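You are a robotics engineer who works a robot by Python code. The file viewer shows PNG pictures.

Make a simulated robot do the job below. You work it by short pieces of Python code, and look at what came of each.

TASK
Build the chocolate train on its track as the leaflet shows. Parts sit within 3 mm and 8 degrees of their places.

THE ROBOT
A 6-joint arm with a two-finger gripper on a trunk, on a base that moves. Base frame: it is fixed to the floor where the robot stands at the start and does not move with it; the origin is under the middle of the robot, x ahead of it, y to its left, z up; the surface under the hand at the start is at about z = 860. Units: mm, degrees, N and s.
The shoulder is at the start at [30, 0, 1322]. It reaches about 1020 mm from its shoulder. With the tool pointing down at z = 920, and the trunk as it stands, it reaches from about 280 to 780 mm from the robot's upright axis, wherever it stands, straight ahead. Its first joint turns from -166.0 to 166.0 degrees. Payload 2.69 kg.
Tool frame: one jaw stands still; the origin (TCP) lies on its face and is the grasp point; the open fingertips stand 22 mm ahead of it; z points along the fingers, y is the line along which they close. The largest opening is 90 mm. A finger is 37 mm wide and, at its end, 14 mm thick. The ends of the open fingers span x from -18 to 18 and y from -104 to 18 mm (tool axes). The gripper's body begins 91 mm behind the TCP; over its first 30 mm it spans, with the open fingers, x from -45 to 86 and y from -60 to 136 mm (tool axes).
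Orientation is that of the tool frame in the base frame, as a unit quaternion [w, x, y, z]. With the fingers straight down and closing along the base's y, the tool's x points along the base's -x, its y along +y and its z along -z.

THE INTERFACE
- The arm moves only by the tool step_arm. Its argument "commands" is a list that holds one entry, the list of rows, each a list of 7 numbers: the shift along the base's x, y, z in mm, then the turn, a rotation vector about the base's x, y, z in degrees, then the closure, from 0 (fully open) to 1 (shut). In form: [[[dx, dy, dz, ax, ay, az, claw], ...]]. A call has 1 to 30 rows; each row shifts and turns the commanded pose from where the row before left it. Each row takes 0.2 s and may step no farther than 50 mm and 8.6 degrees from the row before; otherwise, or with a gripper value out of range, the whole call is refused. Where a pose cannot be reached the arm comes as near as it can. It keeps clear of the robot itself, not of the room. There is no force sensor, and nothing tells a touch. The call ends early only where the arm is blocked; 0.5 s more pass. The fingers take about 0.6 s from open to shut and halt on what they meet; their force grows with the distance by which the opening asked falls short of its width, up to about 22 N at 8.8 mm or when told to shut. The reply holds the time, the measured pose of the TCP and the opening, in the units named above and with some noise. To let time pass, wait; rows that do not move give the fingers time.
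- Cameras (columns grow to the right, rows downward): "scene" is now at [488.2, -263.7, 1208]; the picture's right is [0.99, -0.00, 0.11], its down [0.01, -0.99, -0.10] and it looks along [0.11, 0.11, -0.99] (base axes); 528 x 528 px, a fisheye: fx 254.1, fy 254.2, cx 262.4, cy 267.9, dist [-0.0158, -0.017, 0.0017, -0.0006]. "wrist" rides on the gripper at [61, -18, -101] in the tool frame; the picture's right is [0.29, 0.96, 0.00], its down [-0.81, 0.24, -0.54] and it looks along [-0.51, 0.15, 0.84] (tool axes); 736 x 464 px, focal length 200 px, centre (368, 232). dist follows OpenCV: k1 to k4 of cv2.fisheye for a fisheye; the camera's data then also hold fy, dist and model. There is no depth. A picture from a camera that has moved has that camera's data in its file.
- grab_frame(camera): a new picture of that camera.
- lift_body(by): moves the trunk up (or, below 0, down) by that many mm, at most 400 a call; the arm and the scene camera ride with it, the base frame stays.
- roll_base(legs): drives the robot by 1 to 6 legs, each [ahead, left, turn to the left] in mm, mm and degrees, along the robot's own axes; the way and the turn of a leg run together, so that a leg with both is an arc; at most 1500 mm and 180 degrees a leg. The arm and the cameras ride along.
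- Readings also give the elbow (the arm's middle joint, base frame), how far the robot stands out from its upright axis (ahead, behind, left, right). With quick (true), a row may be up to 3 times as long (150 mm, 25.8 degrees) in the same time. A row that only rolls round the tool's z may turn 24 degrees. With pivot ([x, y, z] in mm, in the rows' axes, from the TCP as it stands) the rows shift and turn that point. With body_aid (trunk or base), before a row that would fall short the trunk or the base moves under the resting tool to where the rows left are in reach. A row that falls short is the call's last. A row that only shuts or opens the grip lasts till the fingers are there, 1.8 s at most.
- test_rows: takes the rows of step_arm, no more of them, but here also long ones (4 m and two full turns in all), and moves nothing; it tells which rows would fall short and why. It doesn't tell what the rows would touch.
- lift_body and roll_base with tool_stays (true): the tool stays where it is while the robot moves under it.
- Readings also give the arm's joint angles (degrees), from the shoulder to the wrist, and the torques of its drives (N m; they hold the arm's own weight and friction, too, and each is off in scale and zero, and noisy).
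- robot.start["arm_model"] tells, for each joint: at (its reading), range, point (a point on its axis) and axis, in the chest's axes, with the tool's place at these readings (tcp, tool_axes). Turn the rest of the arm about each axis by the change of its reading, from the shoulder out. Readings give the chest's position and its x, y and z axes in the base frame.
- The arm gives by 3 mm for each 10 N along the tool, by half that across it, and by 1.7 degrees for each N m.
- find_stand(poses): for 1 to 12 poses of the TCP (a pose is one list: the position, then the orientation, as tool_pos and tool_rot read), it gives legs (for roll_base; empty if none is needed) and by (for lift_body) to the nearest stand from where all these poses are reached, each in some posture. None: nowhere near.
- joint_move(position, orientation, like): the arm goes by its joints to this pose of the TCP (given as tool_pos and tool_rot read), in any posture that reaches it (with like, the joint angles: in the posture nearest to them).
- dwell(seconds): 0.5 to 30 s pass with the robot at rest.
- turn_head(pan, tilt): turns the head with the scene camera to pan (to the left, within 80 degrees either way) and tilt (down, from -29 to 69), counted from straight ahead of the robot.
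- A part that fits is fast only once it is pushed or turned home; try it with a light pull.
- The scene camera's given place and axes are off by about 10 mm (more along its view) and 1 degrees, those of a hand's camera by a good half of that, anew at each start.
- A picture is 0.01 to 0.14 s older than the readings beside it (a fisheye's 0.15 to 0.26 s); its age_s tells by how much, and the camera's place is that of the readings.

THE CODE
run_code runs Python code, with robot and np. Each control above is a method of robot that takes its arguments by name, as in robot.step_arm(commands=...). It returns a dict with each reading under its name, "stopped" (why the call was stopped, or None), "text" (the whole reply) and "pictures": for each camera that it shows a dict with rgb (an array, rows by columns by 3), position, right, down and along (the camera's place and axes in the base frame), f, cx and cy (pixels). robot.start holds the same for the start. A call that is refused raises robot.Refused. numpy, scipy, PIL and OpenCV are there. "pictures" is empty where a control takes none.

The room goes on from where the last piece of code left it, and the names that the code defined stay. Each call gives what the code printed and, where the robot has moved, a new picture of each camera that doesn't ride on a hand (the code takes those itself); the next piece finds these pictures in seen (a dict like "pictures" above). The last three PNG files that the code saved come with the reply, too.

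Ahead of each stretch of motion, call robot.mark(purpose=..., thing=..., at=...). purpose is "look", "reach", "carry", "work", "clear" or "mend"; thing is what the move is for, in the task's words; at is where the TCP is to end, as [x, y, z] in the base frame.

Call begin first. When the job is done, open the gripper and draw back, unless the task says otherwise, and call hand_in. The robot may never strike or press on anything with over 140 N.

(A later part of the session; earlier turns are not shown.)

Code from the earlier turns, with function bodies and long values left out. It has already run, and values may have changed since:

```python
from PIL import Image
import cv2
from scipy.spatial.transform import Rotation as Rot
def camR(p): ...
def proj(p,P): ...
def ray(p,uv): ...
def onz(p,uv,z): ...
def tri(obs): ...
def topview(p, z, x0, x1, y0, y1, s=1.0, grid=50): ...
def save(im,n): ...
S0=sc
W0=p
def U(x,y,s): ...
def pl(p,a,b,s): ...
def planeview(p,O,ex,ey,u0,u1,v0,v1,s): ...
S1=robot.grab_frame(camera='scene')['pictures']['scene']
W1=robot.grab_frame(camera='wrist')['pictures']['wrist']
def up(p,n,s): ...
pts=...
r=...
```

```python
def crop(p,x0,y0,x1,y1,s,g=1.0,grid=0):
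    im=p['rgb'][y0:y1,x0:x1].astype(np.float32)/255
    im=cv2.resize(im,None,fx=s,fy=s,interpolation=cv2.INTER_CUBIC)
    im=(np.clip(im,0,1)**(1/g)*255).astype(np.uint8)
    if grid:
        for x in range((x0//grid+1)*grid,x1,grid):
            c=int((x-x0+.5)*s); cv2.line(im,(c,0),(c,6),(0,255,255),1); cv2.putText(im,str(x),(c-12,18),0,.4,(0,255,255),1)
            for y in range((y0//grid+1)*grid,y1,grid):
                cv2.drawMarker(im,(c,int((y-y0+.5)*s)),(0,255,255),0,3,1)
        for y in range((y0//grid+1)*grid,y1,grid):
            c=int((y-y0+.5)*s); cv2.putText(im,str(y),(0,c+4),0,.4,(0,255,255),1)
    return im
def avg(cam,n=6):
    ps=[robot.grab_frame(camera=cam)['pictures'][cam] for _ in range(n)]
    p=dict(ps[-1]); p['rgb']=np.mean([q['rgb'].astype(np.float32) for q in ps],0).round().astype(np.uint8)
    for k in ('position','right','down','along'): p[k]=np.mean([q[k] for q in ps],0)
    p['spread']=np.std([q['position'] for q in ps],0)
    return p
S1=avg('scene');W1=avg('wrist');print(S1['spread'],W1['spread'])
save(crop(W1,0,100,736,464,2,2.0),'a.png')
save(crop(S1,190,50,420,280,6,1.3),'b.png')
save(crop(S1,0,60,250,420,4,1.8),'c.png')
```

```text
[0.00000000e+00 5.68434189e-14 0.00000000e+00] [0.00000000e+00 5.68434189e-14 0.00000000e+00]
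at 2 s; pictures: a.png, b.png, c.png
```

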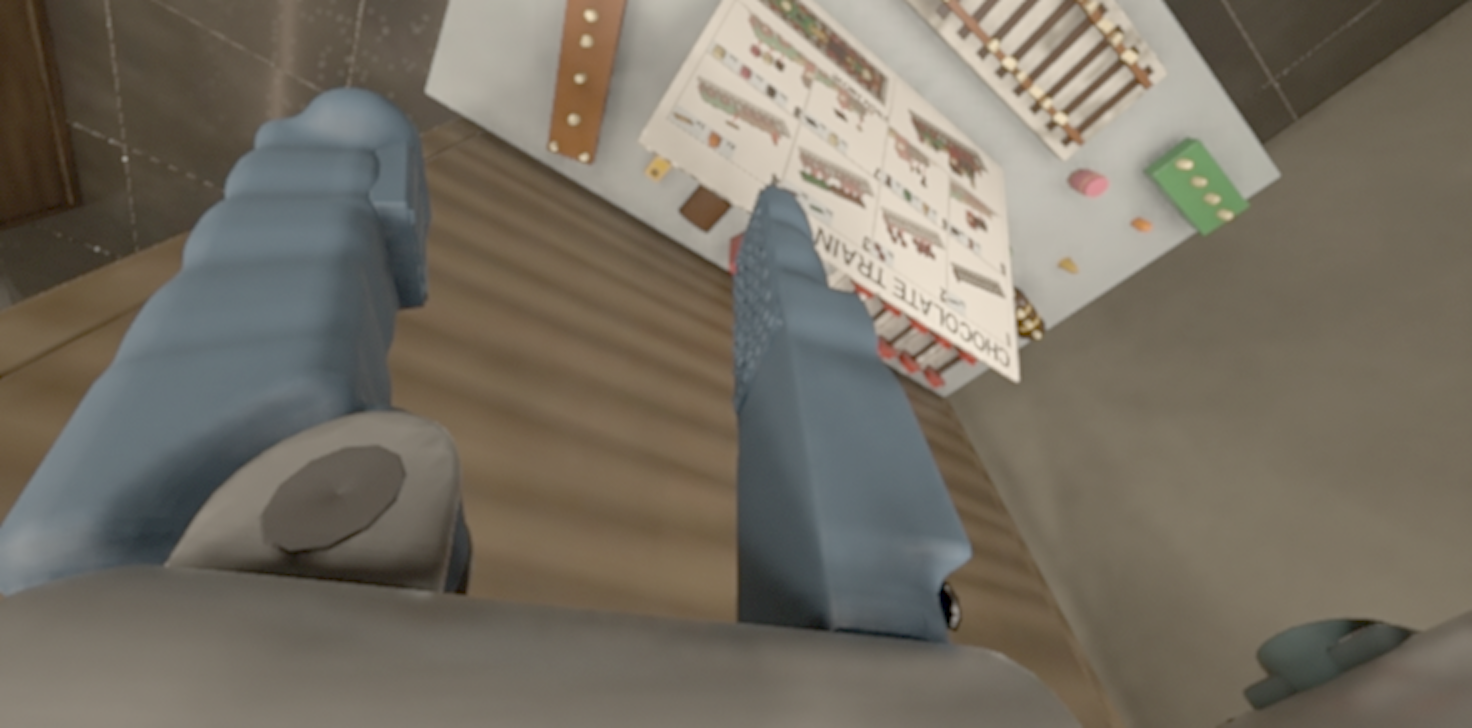

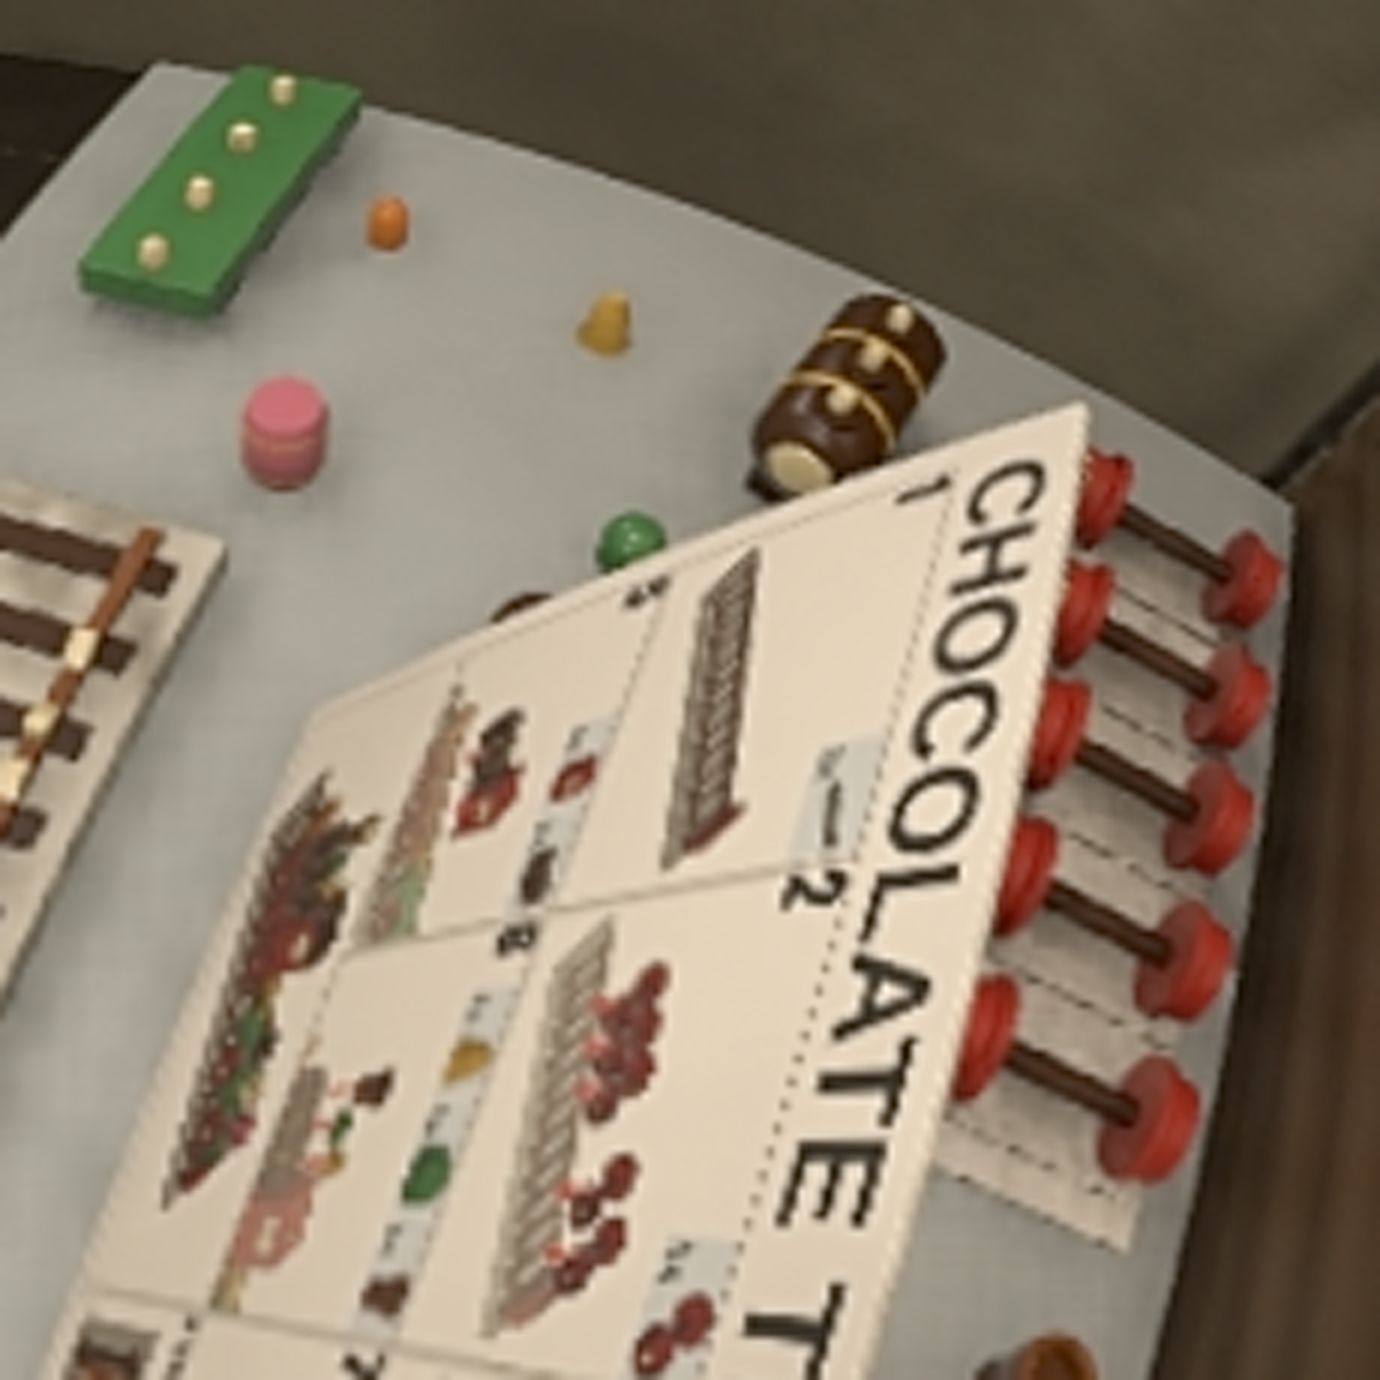

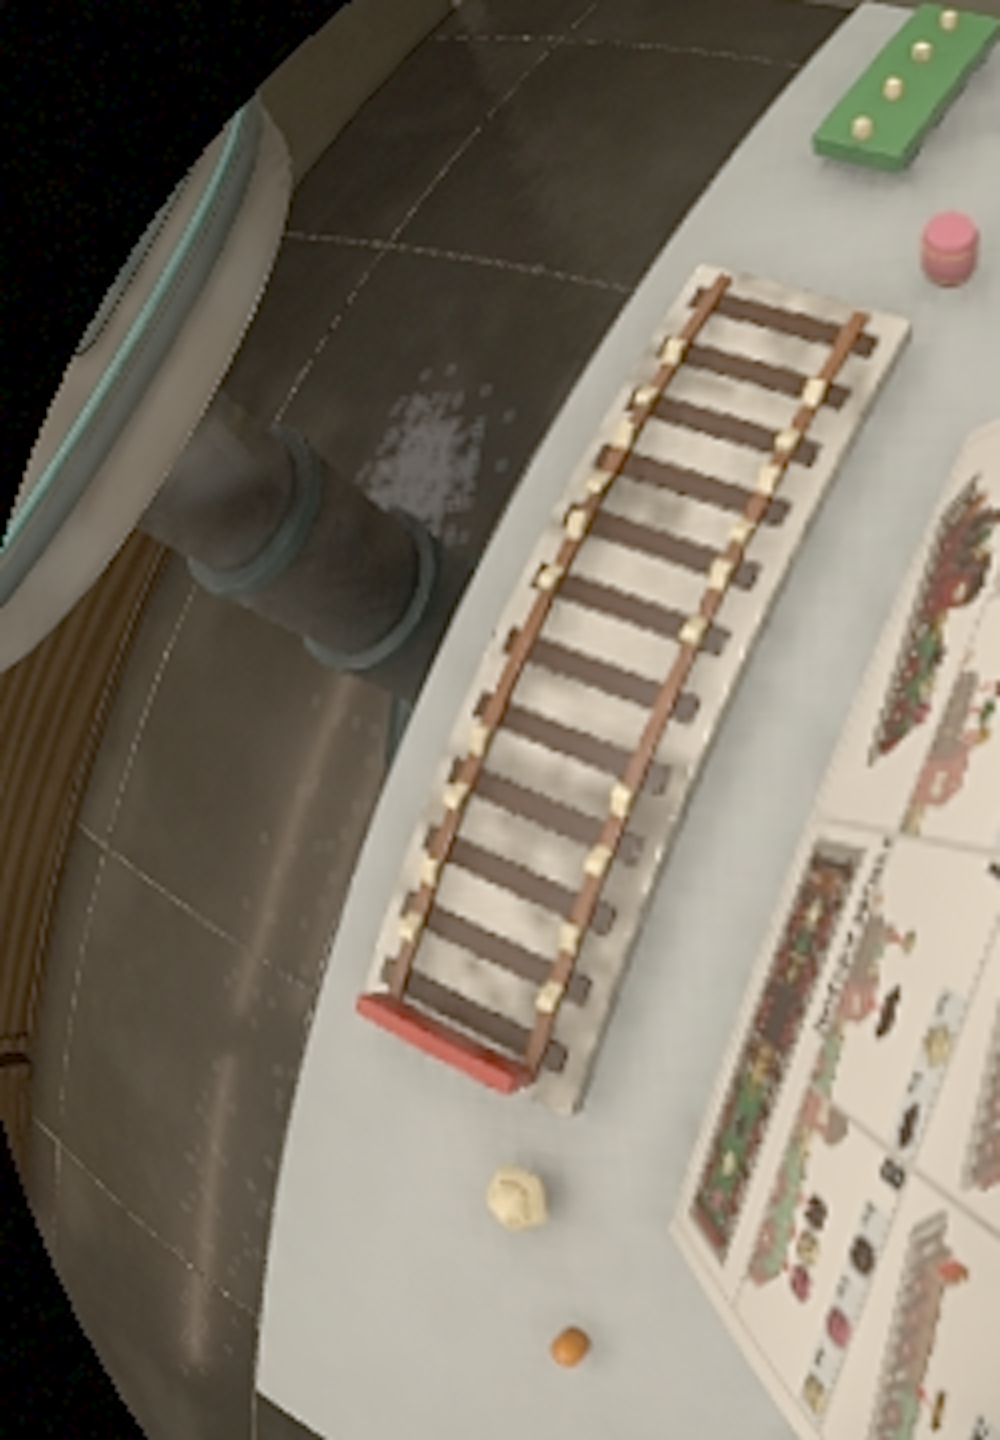

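```python
TH=np.radians(19.0)
EW=np.array([np.cos(TH),-np.sin(TH),0]);EU=np.array([np.sin(TH),np.cos(TH),0]);EZ=np.array([0,0,1.])
def T(P): P=np.asarray(P,float); return np.stack([P@EW,P@EU,P[...,2]],-1)   # base -> (w,u,z)
def B(w,u=None,z=None):
    if u is None: w,u,z=w
    return w*EW+u*EU+z*EZ
L={'ws1':(1157,413,30),'ws2':(1146,474,30),'ws3':(1134,537,30),'ws4':(1120,611,30),'ws5':(1103,692,30),'chim':(1095,838,45),'cab':(1086,957,70),'roof':(972,1076,10),'coupler':(900,1185,8),'boiler':(1006,328,55),'dome':(885,420,20),'dark':(835,462,30),'bell':(874,312,12),'pink':(713,352,32),'lampL':(763,261,12),'lampR':(427,1189,12),'steam':(386,1078,18),'g1':(647,274,28),'g4':(711,195,28),'b1':(621,1327,28),'b5':(842,1339,28),'trk1':(684,420,10),'trk2':(524,379,10),'trk3':(433,1015,10),'tFL':(648,182,0),'tFR':(193,1222,0),'tBR':(860,1478,0),'tBL':(1216,403,0),'floorcorner':(355,170,-880),'floor2':(590,180,-880)}
for k,(x,y,hh) in L.items(): print(k,T(onz(S1,U(x,y,3),880+hh)[0]).round(0))
def Rtool(yaw,tilt=None):
    # yaw 0: tool y = +u, tool x = -w ; yaw in deg about +z
    R=np.c_[-EW,EU,-EZ]
    R=Rot.from_rotvec(np.radians(yaw)*EZ).as_matrix()@R
    if tilt is not None: R=Rot.from_rotvec(np.radians(tilt)).as_matrix()@R
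    return R
def quat(R): q=Rot.from_matrix(R).as_quat(); return [q[3],q[0],q[1],q[2]]
def pose(w,u,z,yaw=0): return [float(a) for a in list(B(w,u,z))+quat(Rtool(yaw))]
print(robot.find_stand(poses=[pose(750,380,895),pose(750,130,895),pose(332,160,915),pose(332,-170,915)])['text'])
print(robot.find_stand(poses=[pose(750,380,895),pose(750,130,895),pose(332,160,915),pose(332,-170,915),pose(750,-240,885),pose(770,30,900)])['text'])
print(robot.find_stand(poses=[pose(950,0,895)])['text'])
```

```text
ws1 [762. 384. 910.]
ws2 [758. 311. 910.]
ws3 [756. 246. 910.]
ws4 [755. 179. 910.]
ws5 [754. 114. 910.]
chim [766.  13. 925.]
cab [770. -61. 950.]
roof [ 750. -154.  890.]
coupler [ 730. -239.  888.]
boiler [615. 369. 935.]
dome [554. 259. 900.]
dark [532. 201. 910.]
bell [515. 373. 892.]
pink [420. 261. 912.]
lampL [411. 395. 892.]
lampR [ 436. -349.  892.]
steam [ 392. -281.  898.]
g1 [336. 329. 908.]
g4 [340. 453. 908.]
b1 [ 586. -391.  908.]
b5 [ 729. -357.  908.]
trk1 [419. 208. 890.]
trk2 [287. 210. 890.]
trk3 [ 410. -229.  890.]
tFL [261. 491. 880.]
tFR [ 236. -507.  880.]
tBR [ 813. -524.  880.]
tBL [841. 477. 880.]
floorcorner [-1353.  1568.     0.]
floor2 [-438. 1543.    0.]
legs: [[450.0, -375.0, 0.0]]
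by: -500.0
legs: [[450.0, -150.0, 0.0], [0.0, 0.0, -30.0]]
by: -500.0
legs: [[300.0, -150.0, 0.0]]
by: -500.0
at 2 s; pictures: scene
```

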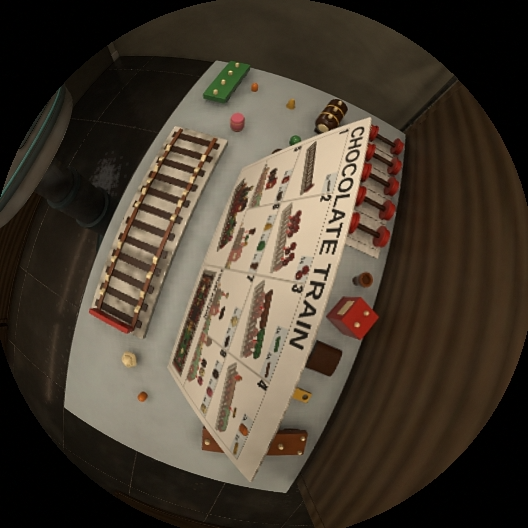

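```python
AM=robot.start['arm_model']
JI=[0,1,3,4,5,6]
AX=np.array(AM['axis'])[JI];PT=np.array(AM['point'])[JI];Q0=np.array(AM['at'])[JI];RNG=np.array(AM['range'])[JI]
AX=AX/np.linalg.norm(AX,axis=1)[:,None]
TCP0=np.array(AM['tcp']);TA0=np.array(AM['tool_axes']).T
def fk(q):
    R=np.eye(3);t=np.zeros(3);pts=[];axs=[]
    for a,p0,d in zip(AX,PT,np.radians(np.asarray(q)-Q0)):
        pts.append(R@p0+t);axs.append(R@a)
        Ri=Rot.from_rotvec(a*d).as_matrix(); t=R@(p0-Ri@p0)+t; R=R@Ri
    return R@TCP0+t,R@TA0,np.array(pts),np.array(axs)
def ik(P,R,q=None,n=60):
    q=np.array(Q0 if q is None else q,float)
    for _ in range(n):
        p,r,pts,axs=fk(q)
        e=np.r_[P-p,200*Rot.from_matrix(R@r.T).as_rotvec()]
        if np.linalg.norm(e)<.05:break
        J=np.r_[np.cross(axs,p-pts).T,200*axs.T]
        dq=np.degrees(J.T@np.linalg.solve(J@J.T+100*np.eye(6),e))
        q=np.clip(q+dq*min(1,20/np.abs(dq).max()),RNG[:,0],RNG[:,1])
    return q,np.linalg.norm(e)
def ikw(P,R,chest,head,q=None):
    Rz=Rot.from_rotvec([0,0,np.radians(head)]).as_matrix()
    Pl=Rz.T@(P-chest);Rl=Rz.T@R
    if q is None:
        a=-np.degrees(np.arctan2(Pl[1],Pl[0]-27)); 
        yaw=np.degrees(np.arctan2(-Rl[1,0],-Rl[0,0]))
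        q=[a,60,0+80,0,40,(-a-yaw+180)%360-180]
    q,e=ik(Pl,Rl,q)
    pts=fk(q)[2]@Rz.T+chest
    return q,e,pts
def state():
    r=robot.grab_frame(camera='wrist'); return r
cur=np.array([476.6,-388.9,1290.]);Rc=Rot.from_quat([0.001,1,0.001,-0.001]).as_matrix()
for w in (250,280,320,600,650,700,750):
    P=B(w,0,895);R=Rtool(0)
    q,e,pts=ikw(P,R,np.array([4.2,-2.7,1467.]),0)
    mid=B(450,0,1100)
    rv=np.degrees(Rot.from_matrix(R@Rc.T).as_rotvec())
    t=robot.test_rows(commands=[[list(mid-cur)+list(rv)+[0],list(P-mid)+[0,0,0,0]]])['text']
    print(w,q.round(0),round(e,1),t)
```

```text
250 [ 22.  86. 130.  -0. -36.  -2.] 0.0 would fall short: row 2 (row 2: the arm would meet the robot's body; short by 19.0 mm and 0.0 degrees; another posture of the arm reaches the last pose; with body_aid the robot looks for a place from which the rows are in reach)
280 [ 21.  84. 127.  -0. -31.  -2.] 0.0 every row is in reach
320 [ 21.  81. 123.  -0. -24.  -2.] 0.0 every row is in reach
600 [20. 84. 76.  0. 20. -1.] 0.0 every row is in reach
650 [20. 88. 63.  0. 29. -1.] 0.0 every row is in reach
700 [20. 95. 46.  0. 40. -1.] 0.0 every row is in reach
750 [ 20. 111.   8.   0.  61.  -1.] 13.2 would fall short: row 2 (row 2: the arm is stretched; short by 9.0 mm and 0.0 degrees; the last pose is in reach with the trunk moved by -50.0 mm; with body_aid the robot looks for a place from which the rows are in reach)
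at 2 s; pictures: scene
```

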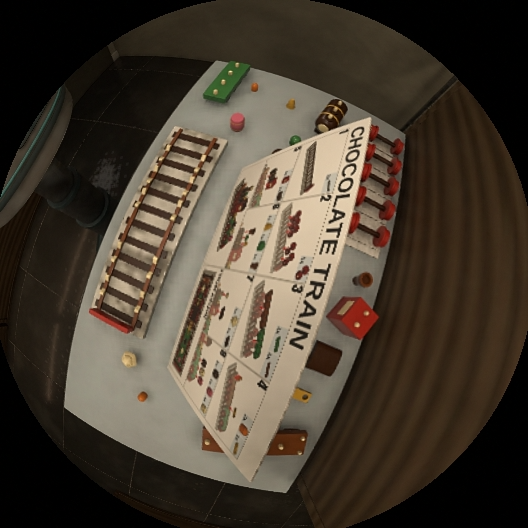

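```python
d=B(60,190,0)
robot.mark(purpose='reach',thing='wheelsets',at=[float(476+d[0]),float(-389+d[1]),1290])
r=robot.roll_base(legs=[[float(d[0]),float(d[1]),0]])
print(r['text'])
S2=avg('scene');W2=avg('wrist');print(S2['position'],S2['along'],W2['position'])
up(S2,'s.png',3);up(W2,'w.png',2)
```

```text
clock: 4.5
tool_pos: [594.4, -231.6, 1291.4]
tool_rot: [-0.001, 0.001, 1.0, 0.0]
grip_width: 89.9
joint angles: [41.2, 39.0, 0.0, 93.7, 0.0, 47.3, -41.2]
joint torques: [-1.44, -28.49, 2.38, -7.53, 0.37, 0.23, -0.45]
elbow: [363.2, -28.3, 1756.9]
trunk travel left (down, up): [-535.0, 5.0]
robot x, y, heading: [118.6, 157.6, -0.3]
stands out: [540.0, 270.0, 270.0, 497.0]
chest position: [123.7, 155.8, 1465.1]
chest axes: [[1.0, -0.0033, -0.0027], [0.0033, 1.0, 0.002], [0.0027, -0.002, 1.0]]
head pan, tilt: [-6.4, -6.0]
[ 606.8 -106.4 1353.3] [ 0.1083  0.1059 -0.9885] [ 535.2 -249.4 1394.3]
at 5 s; pictures: scene, s.png, w.png
```

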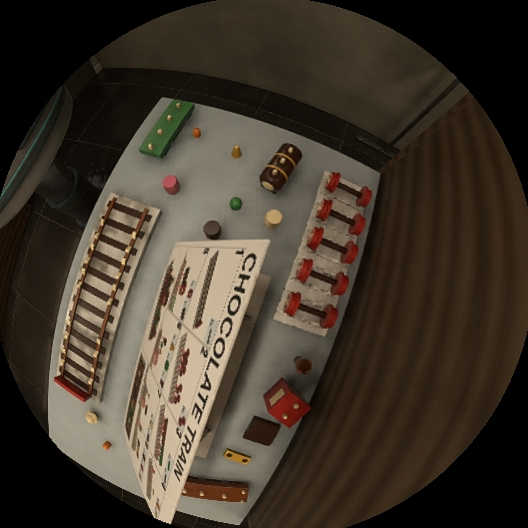

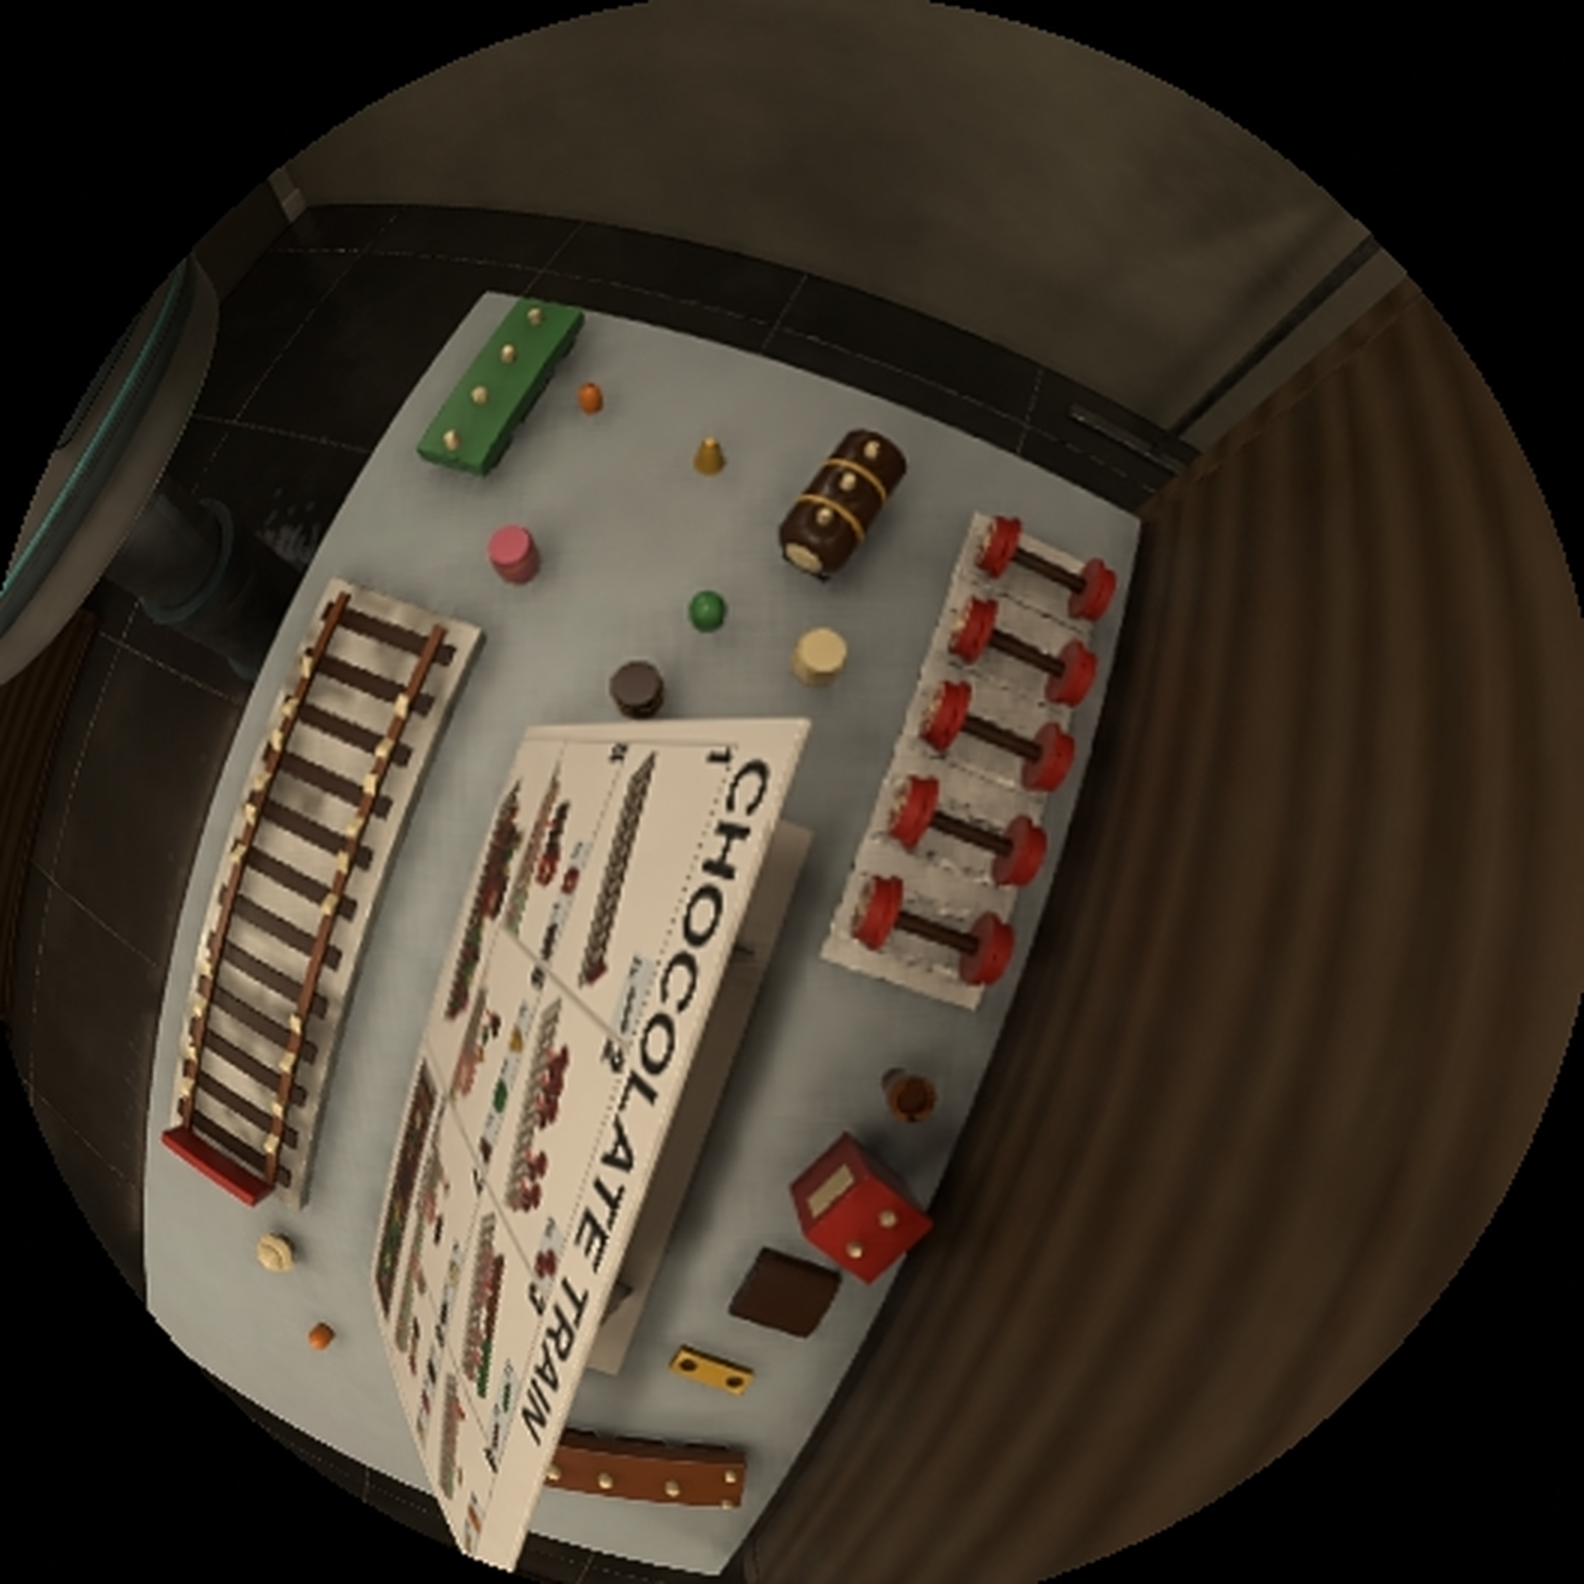

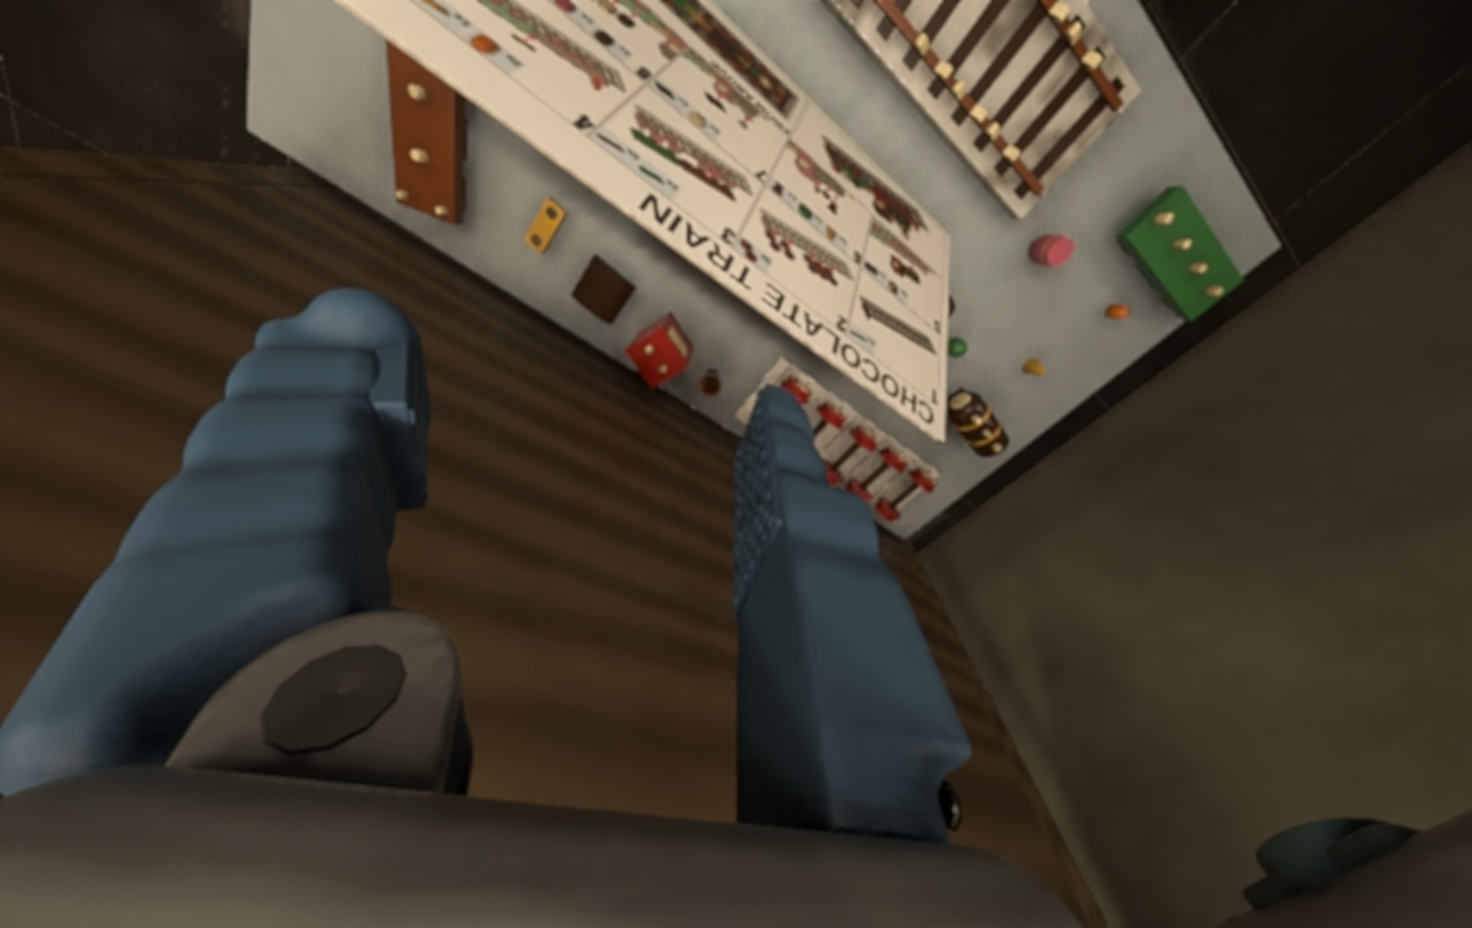

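```python
from scipy.optimize import least_squares
V={'S0':S0,'S1':S1,'S2':S2,'W0':W0,'W1':W1,'W2':W2}
O={
'trk1':dict(S0=(681,280),S1=(684,420),S2=(487,630),W0=(1165,406),W1=(1067,359),W2=(1022,219)),
'trk2':dict(S0=(486,246),S1=(524,379),S2=(333,577),W0=(1318,297),W1=(1167,273),W2=(1140,90)),
'trk3':dict(S0=(328,1062),S1=(433,1015),S2=(302,1208),W0=(862,70),W1=(823,111)),
'tFL':dict(S0=(645,70),S1=(648,182),S2=(485,292),W0=(1432,424),W1=(1280,376),W2=(1281,245)),
'tBR':dict(S1=(860,1478),S2=(719,1574),W1=(427,292),W2=(248,128)),
'tBL':dict(S1=(1216,403),S2=(1141,520),W1=(946,596),W2=(905,538)),
'TL':dict(S1=(1113,352),S2=(810,719),W0=(1142,745),W1=(1020,581),W2=(945,440)),
'TR':dict(S1=(753,1445),W0=(560,452),W1=(641,341)),
'BL':dict(S0=(730,380),S1=(727,500),S2=(526,727),W2=(950,233)),
'BR':dict(S0=(428,1180),S1=(503,1100),W0=(765,128),W1=(755,152)),
'lampL':dict(S0=(780,132),S1=(763,261),S2=(590,397),W0=(1248,482),W1=(1142,424),W2=(1117,312)),
'lampR':dict(S0=(340,1284),S1=(427,1189),S2=(320,1336),W1=(702,46)),
'steam':dict(S0=(276,1143),S1=(386,1078),S2=(275,1253),W1=(791,50)),
'pink':dict(S0=(718,226),S1=(712,366),S2=(514,554),W0=(1190,433),W1=(1089,382),W2=(1051,250)),
'bell':dict(S0=(914,187),S1=(874,312),S2=(709,457),W0=(1148,528),W1=(1068,465),W2=(1034,367)),
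'dome':dict(S1=(885,421),S2=(707,610),W2=(957,347)),
'g1':dict(S0=(639,136),S1=(647,274),S2=(451,439),W0=(1324,413),W1=(1184,364),W2=(1164,218)),
'g2':dict(S0=(668,110),S1=(670,245),S2=(480,394),W0=(1339,435),W1=(1199,381),W2=(1183,244)),
'g3':dict(S0=(695,88),S1=(691,218),S2=(508,353),W0=(1352,455),W1=(1213,399),W2=(1198,268)),
'g4':dict(S0=(719,68),S1=(711,195),S2=(535,316),W0=(1364,475),W1=(1226,414),W2=(1215,291)),
'b1':dict(S1=(621,1327),W0=(538,175),W1=(596,184)),
'b4':dict(S2=(605,1480),W0=(525,303),W1=(580,278),W2=(416,91)),
'b5':dict(S1=(842,1339),S2=(672,1488),W0=(520,357),W1=(573,319),W2=(419,155)),
'b6':dict(S1=(908,1317),S2=(730,1476),W0=(538,404),W1=(584,357),W2=(441,210)),
'b7':dict(S1=(899,1358),S2=(727,1504),W0=(496,391),W1=(553,347),W2=(402,195)),
'cab1':dict(S1=(1100,940),S2=(888,1218),W2=(661,368)),
'cab2':dict(S1=(1071,974),S2=(855,1250),W2=(649,349)),
'cp1':dict(S1=(915,1191),S2=(734,1381),W2=(537,240)),
'cp2':dict(S2=(688,1365),W2=(553,210)),
'roof':dict(S2=(785,1293),W2=(603,289)),
'chim':dict(S1=(1096,838),S2=(913,1098),W2=(710,385)),
'bo1':dict(S1=(991,348),S2=(824,516),W2=(972,413)),
'bo3':dict(S1=(1020,308),S2=(871,449),W2=(997,447)),
'rack1':dict(S2=(822,955),W2=(780,358)),
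'rack2':dict(S2=(976,512),W2=(939,470)),
}
def corr(p,c):
    R=camR(p); R2=Rot.from_rotvec(np.radians(c[3:6])).as_matrix()@R
    q=dict(p); q['position']=np.array(p['position'])+R.T@c[:3]; q['right'],q['down'],q['along']=R2
    return q
names=list(O)
def ob(k): return [(v,U(*uv,3 if v[0]=='S' else 2)) for v,uv in O[k].items()]
X0=np.array([tri([(V[v],uv) for v,uv in ob(k)])[0] for k in names])
def unpack(x):
    cs,cw=x[:6],x[6:12]; dv=x[12:30].reshape(6,3); X=x[30:].reshape(-1,3)
    VV={}
    for i,(n,p) in enumerate(V.items()):
        q=corr(p,cs if n[0]=='S' else cw); q['position']=q['position']+dv[i]; VV[n]=q
    return cs,cw,dv,X,VV
def res(x):
    cs,cw,dv,X,VV=unpack(x); r=[]
    for k,P in zip(names,X):
        for v,uv in ob(k): r+=list((proj(VV[v],P)-uv)/0.5)
    r+=list(cs/[8,8,14,1,1,1])+list(cw/[4,4,6,.6,.6,.6])+list(dv.ravel()/0.8)
    i=names.index; r+=[(X[i('tFL'),2]-X[i('tBR'),2])/.3,(X[i('tFL'),2]-X[i('tBL'),2])/.3,(X[i('tFL'),2]-860)/6]
    return np.array(r)
sol=least_squares(res,np.r_[np.zeros(30),X0.ravel()],loss='soft_l1')
cs,cw,dv,X,VV=unpack(sol.x);print(cs.round(2),cw.round(2),dv.round(1),np.std(sol.fun))
MAP={k:T(P) for k,P in zip(names,X)}
for k in names: print(k,MAP[k].round(1))
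```

```text
[ 1.8  -4.35 22.79  0.09  0.35  1.18] [-0.93 -0.5  -1.95  0.68  0.26 -0.5 ] [[-0.2 -0.1  0.7]
 [-0.2 -0.3 -0.6]
 [ 0.5  0.5 -0.1]
 [ 1.1 -0.5 -0.5]
 [-0.2  1.8  1. ]
 [-0.6 -0.4 -0.2]] 0.7620990103955549
trk1 [415.9 204.1 877.7]
trk2 [288.6 202.5 879. ]
trk3 [ 413.7 -225.2  873.2]
tFL [251.4 485.8 860.9]
tBR [ 819.9 -511.   860.9]
tBL [826.1 480.6 860.9]
TL [ 620.6  157.9 1124.6]
TR [ 624.6 -260.  1125.8]
BL [466.9 155.7 863.5]
BR [ 475.2 -260.4  868.3]
lampL [403.3 394.3 870.7]
lampR [ 441.9 -346.8  870.5]
steam [ 398.7 -277.   880.4]
pink [415.2 257.  879.3]
bell [505.8 374.7 869.3]
dome [548.1 265.3 872. ]
g1 [334.1 318.5 895.7]
g2 [334.2 359.9 895.9]
g3 [335.2 399.8 896.7]
g4 [335.8 439.8 897.6]
b1 [ 592.2 -375.2  901.1]
b4 [ 683.1 -354.5  897.5]
b5 [ 731.7 -343.3  895.4]
b6 [ 767.2 -314.   895.7]
b7 [ 776.9 -350.7  895.3]
cab1 [767.6 -40.9 940.4]
cab2 [755.8 -64.5 942.2]
cp1 [ 743.8 -229.9  870.9]
cp2 [ 707.2 -225.7  870. ]
roof [ 752.8 -147.4  860.1]
chim [768.3  24.  897.7]
bo1 [597.4 328.7 925.6]
bo3 [608.8 386.6 928. ]
rack1 [693.5  87.1 859.4]
rack2 [699.2 433.2 836.3]
at 5 s; pictures: none, as the robot has not moved
```

```python
CS,CW=cs.copy(),cw.copy()
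def tview(p,z,w0,w1,u0,u1,s=3.0,grid=20,g=1.2):
    W=int((u1-u0)*s);H=int((w1-w0)*s)
    uu=u1-(np.arange(W)+.5)/s; ww=w1-(np.arange(H)+.5)/s
    P=ww[:,None,None]*EW+uu[None,:,None]*EU+z*EZ
    uv=proj(p,P).astype(np.float32)
    im=cv2.remap(p['rgb'],uv[...,0],uv[...,1],cv2.INTER_CUBIC)
    im=np.ascontiguousarray(((im/255.)**(1/g)*255).astype(np.uint8))
    if grid:
        for x in np.arange(np.ceil(w0/grid)*grid,w1,grid):
            r=int((w1-x)*s); cv2.putText(im,str(int(x)),(0,r+4),0,.4,(0,255,255),1)
            for y in np.arange(np.ceil(u0/grid)*grid,u1,grid):
                cv2.drawMarker(im,(int((u1-y)*s),r),(0,255,255),0,4,1)
        for y in np.arange(np.ceil(u0/grid)*grid,u1,grid):
            cv2.putText(im,str(int(y)),(int((u1-y)*s)-12,12),0,.4,(0,255,255),1)
    return im
a=tview(VV['S2'],888,670,850,60,440,4);b=tview(VV['S1'],888,670,850,60,440,4)
save(np.vstack([a,b]),'a.png')
save(np.vstack([tview(VV[k],890,270,430,-250,220,3.2) for k in ('S0','W0','S2')]),'b.png')
chest=np.array([123.7,155.8,1465.1])
LE=[B(622,158,1125),B(625,-260,1125)]
def segd(a,b,c,d):
    t=np.linspace(0,1,60)[:,None];P=a+(b-a)*t;Q=c+(d-c)*t
    return np.linalg.norm(P[:,None]-Q[None],axis=2).min()
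for dz in (0,-50,-100):
  for u in (118,184,250,316,382):
    q,e,pts=ikw(B(757,u,900),Rtool(0),chest+[0,0,dz],0)
    print(dz,u,q.round(0),round(e,1),'clear',round(segd(pts[3],pts[4],*LE)))
q=[robot.grab_frame(camera='wrist')['pictures']['wrist']['rgb'].astype(float) for _ in range(2)];print(np.std(q[0]-q[1]))
```

```text
0 118 [26. 94. 47.  0. 40. -7.] 0.0 clear 112
0 184 [20. 93. 49.  0. 38. -1.] 0.0 clear 117
0 250 [15. 93. 48.  0. 39.  4.] 0.0 clear 144
0 316 [ 9. 95. 44.  0. 41. 10.] 0.0 clear 185
0 382 [ 4. 98. 37.  0. 46. 15.] 0.0 clear 229
-50 118 [26. 86. 56.  0. 39. -7.] 0.0 clear 114
-50 184 [20. 85. 57.  0. 38. -1.] 0.0 clear 118
-50 250 [15. 86. 57.  0. 38.  4.] 0.0 clear 145
-50 316 [ 9. 87. 54.  0. 40. 10.] 0.0 clear 187
-50 382 [ 4. 89. 48.  0. 43. 15.] 0.0 clear 233
-100 118 [26. 79. 62.  0. 39. -7.] 0.0 clear 113
-100 184 [20. 79. 64.  0. 38. -1.] 0.0 clear 118
-100 250 [15. 79. 63.  0. 38.  4.] 0.0 clear 144
-100 316 [ 9. 80. 60.  0. 40. 10.] 0.0 clear 186
-100 382 [ 4. 82. 55.  0. 43. 15.] 0.0 clear 233
2.9295205901634156
at 5 s; pictures: a.png, b.png
```

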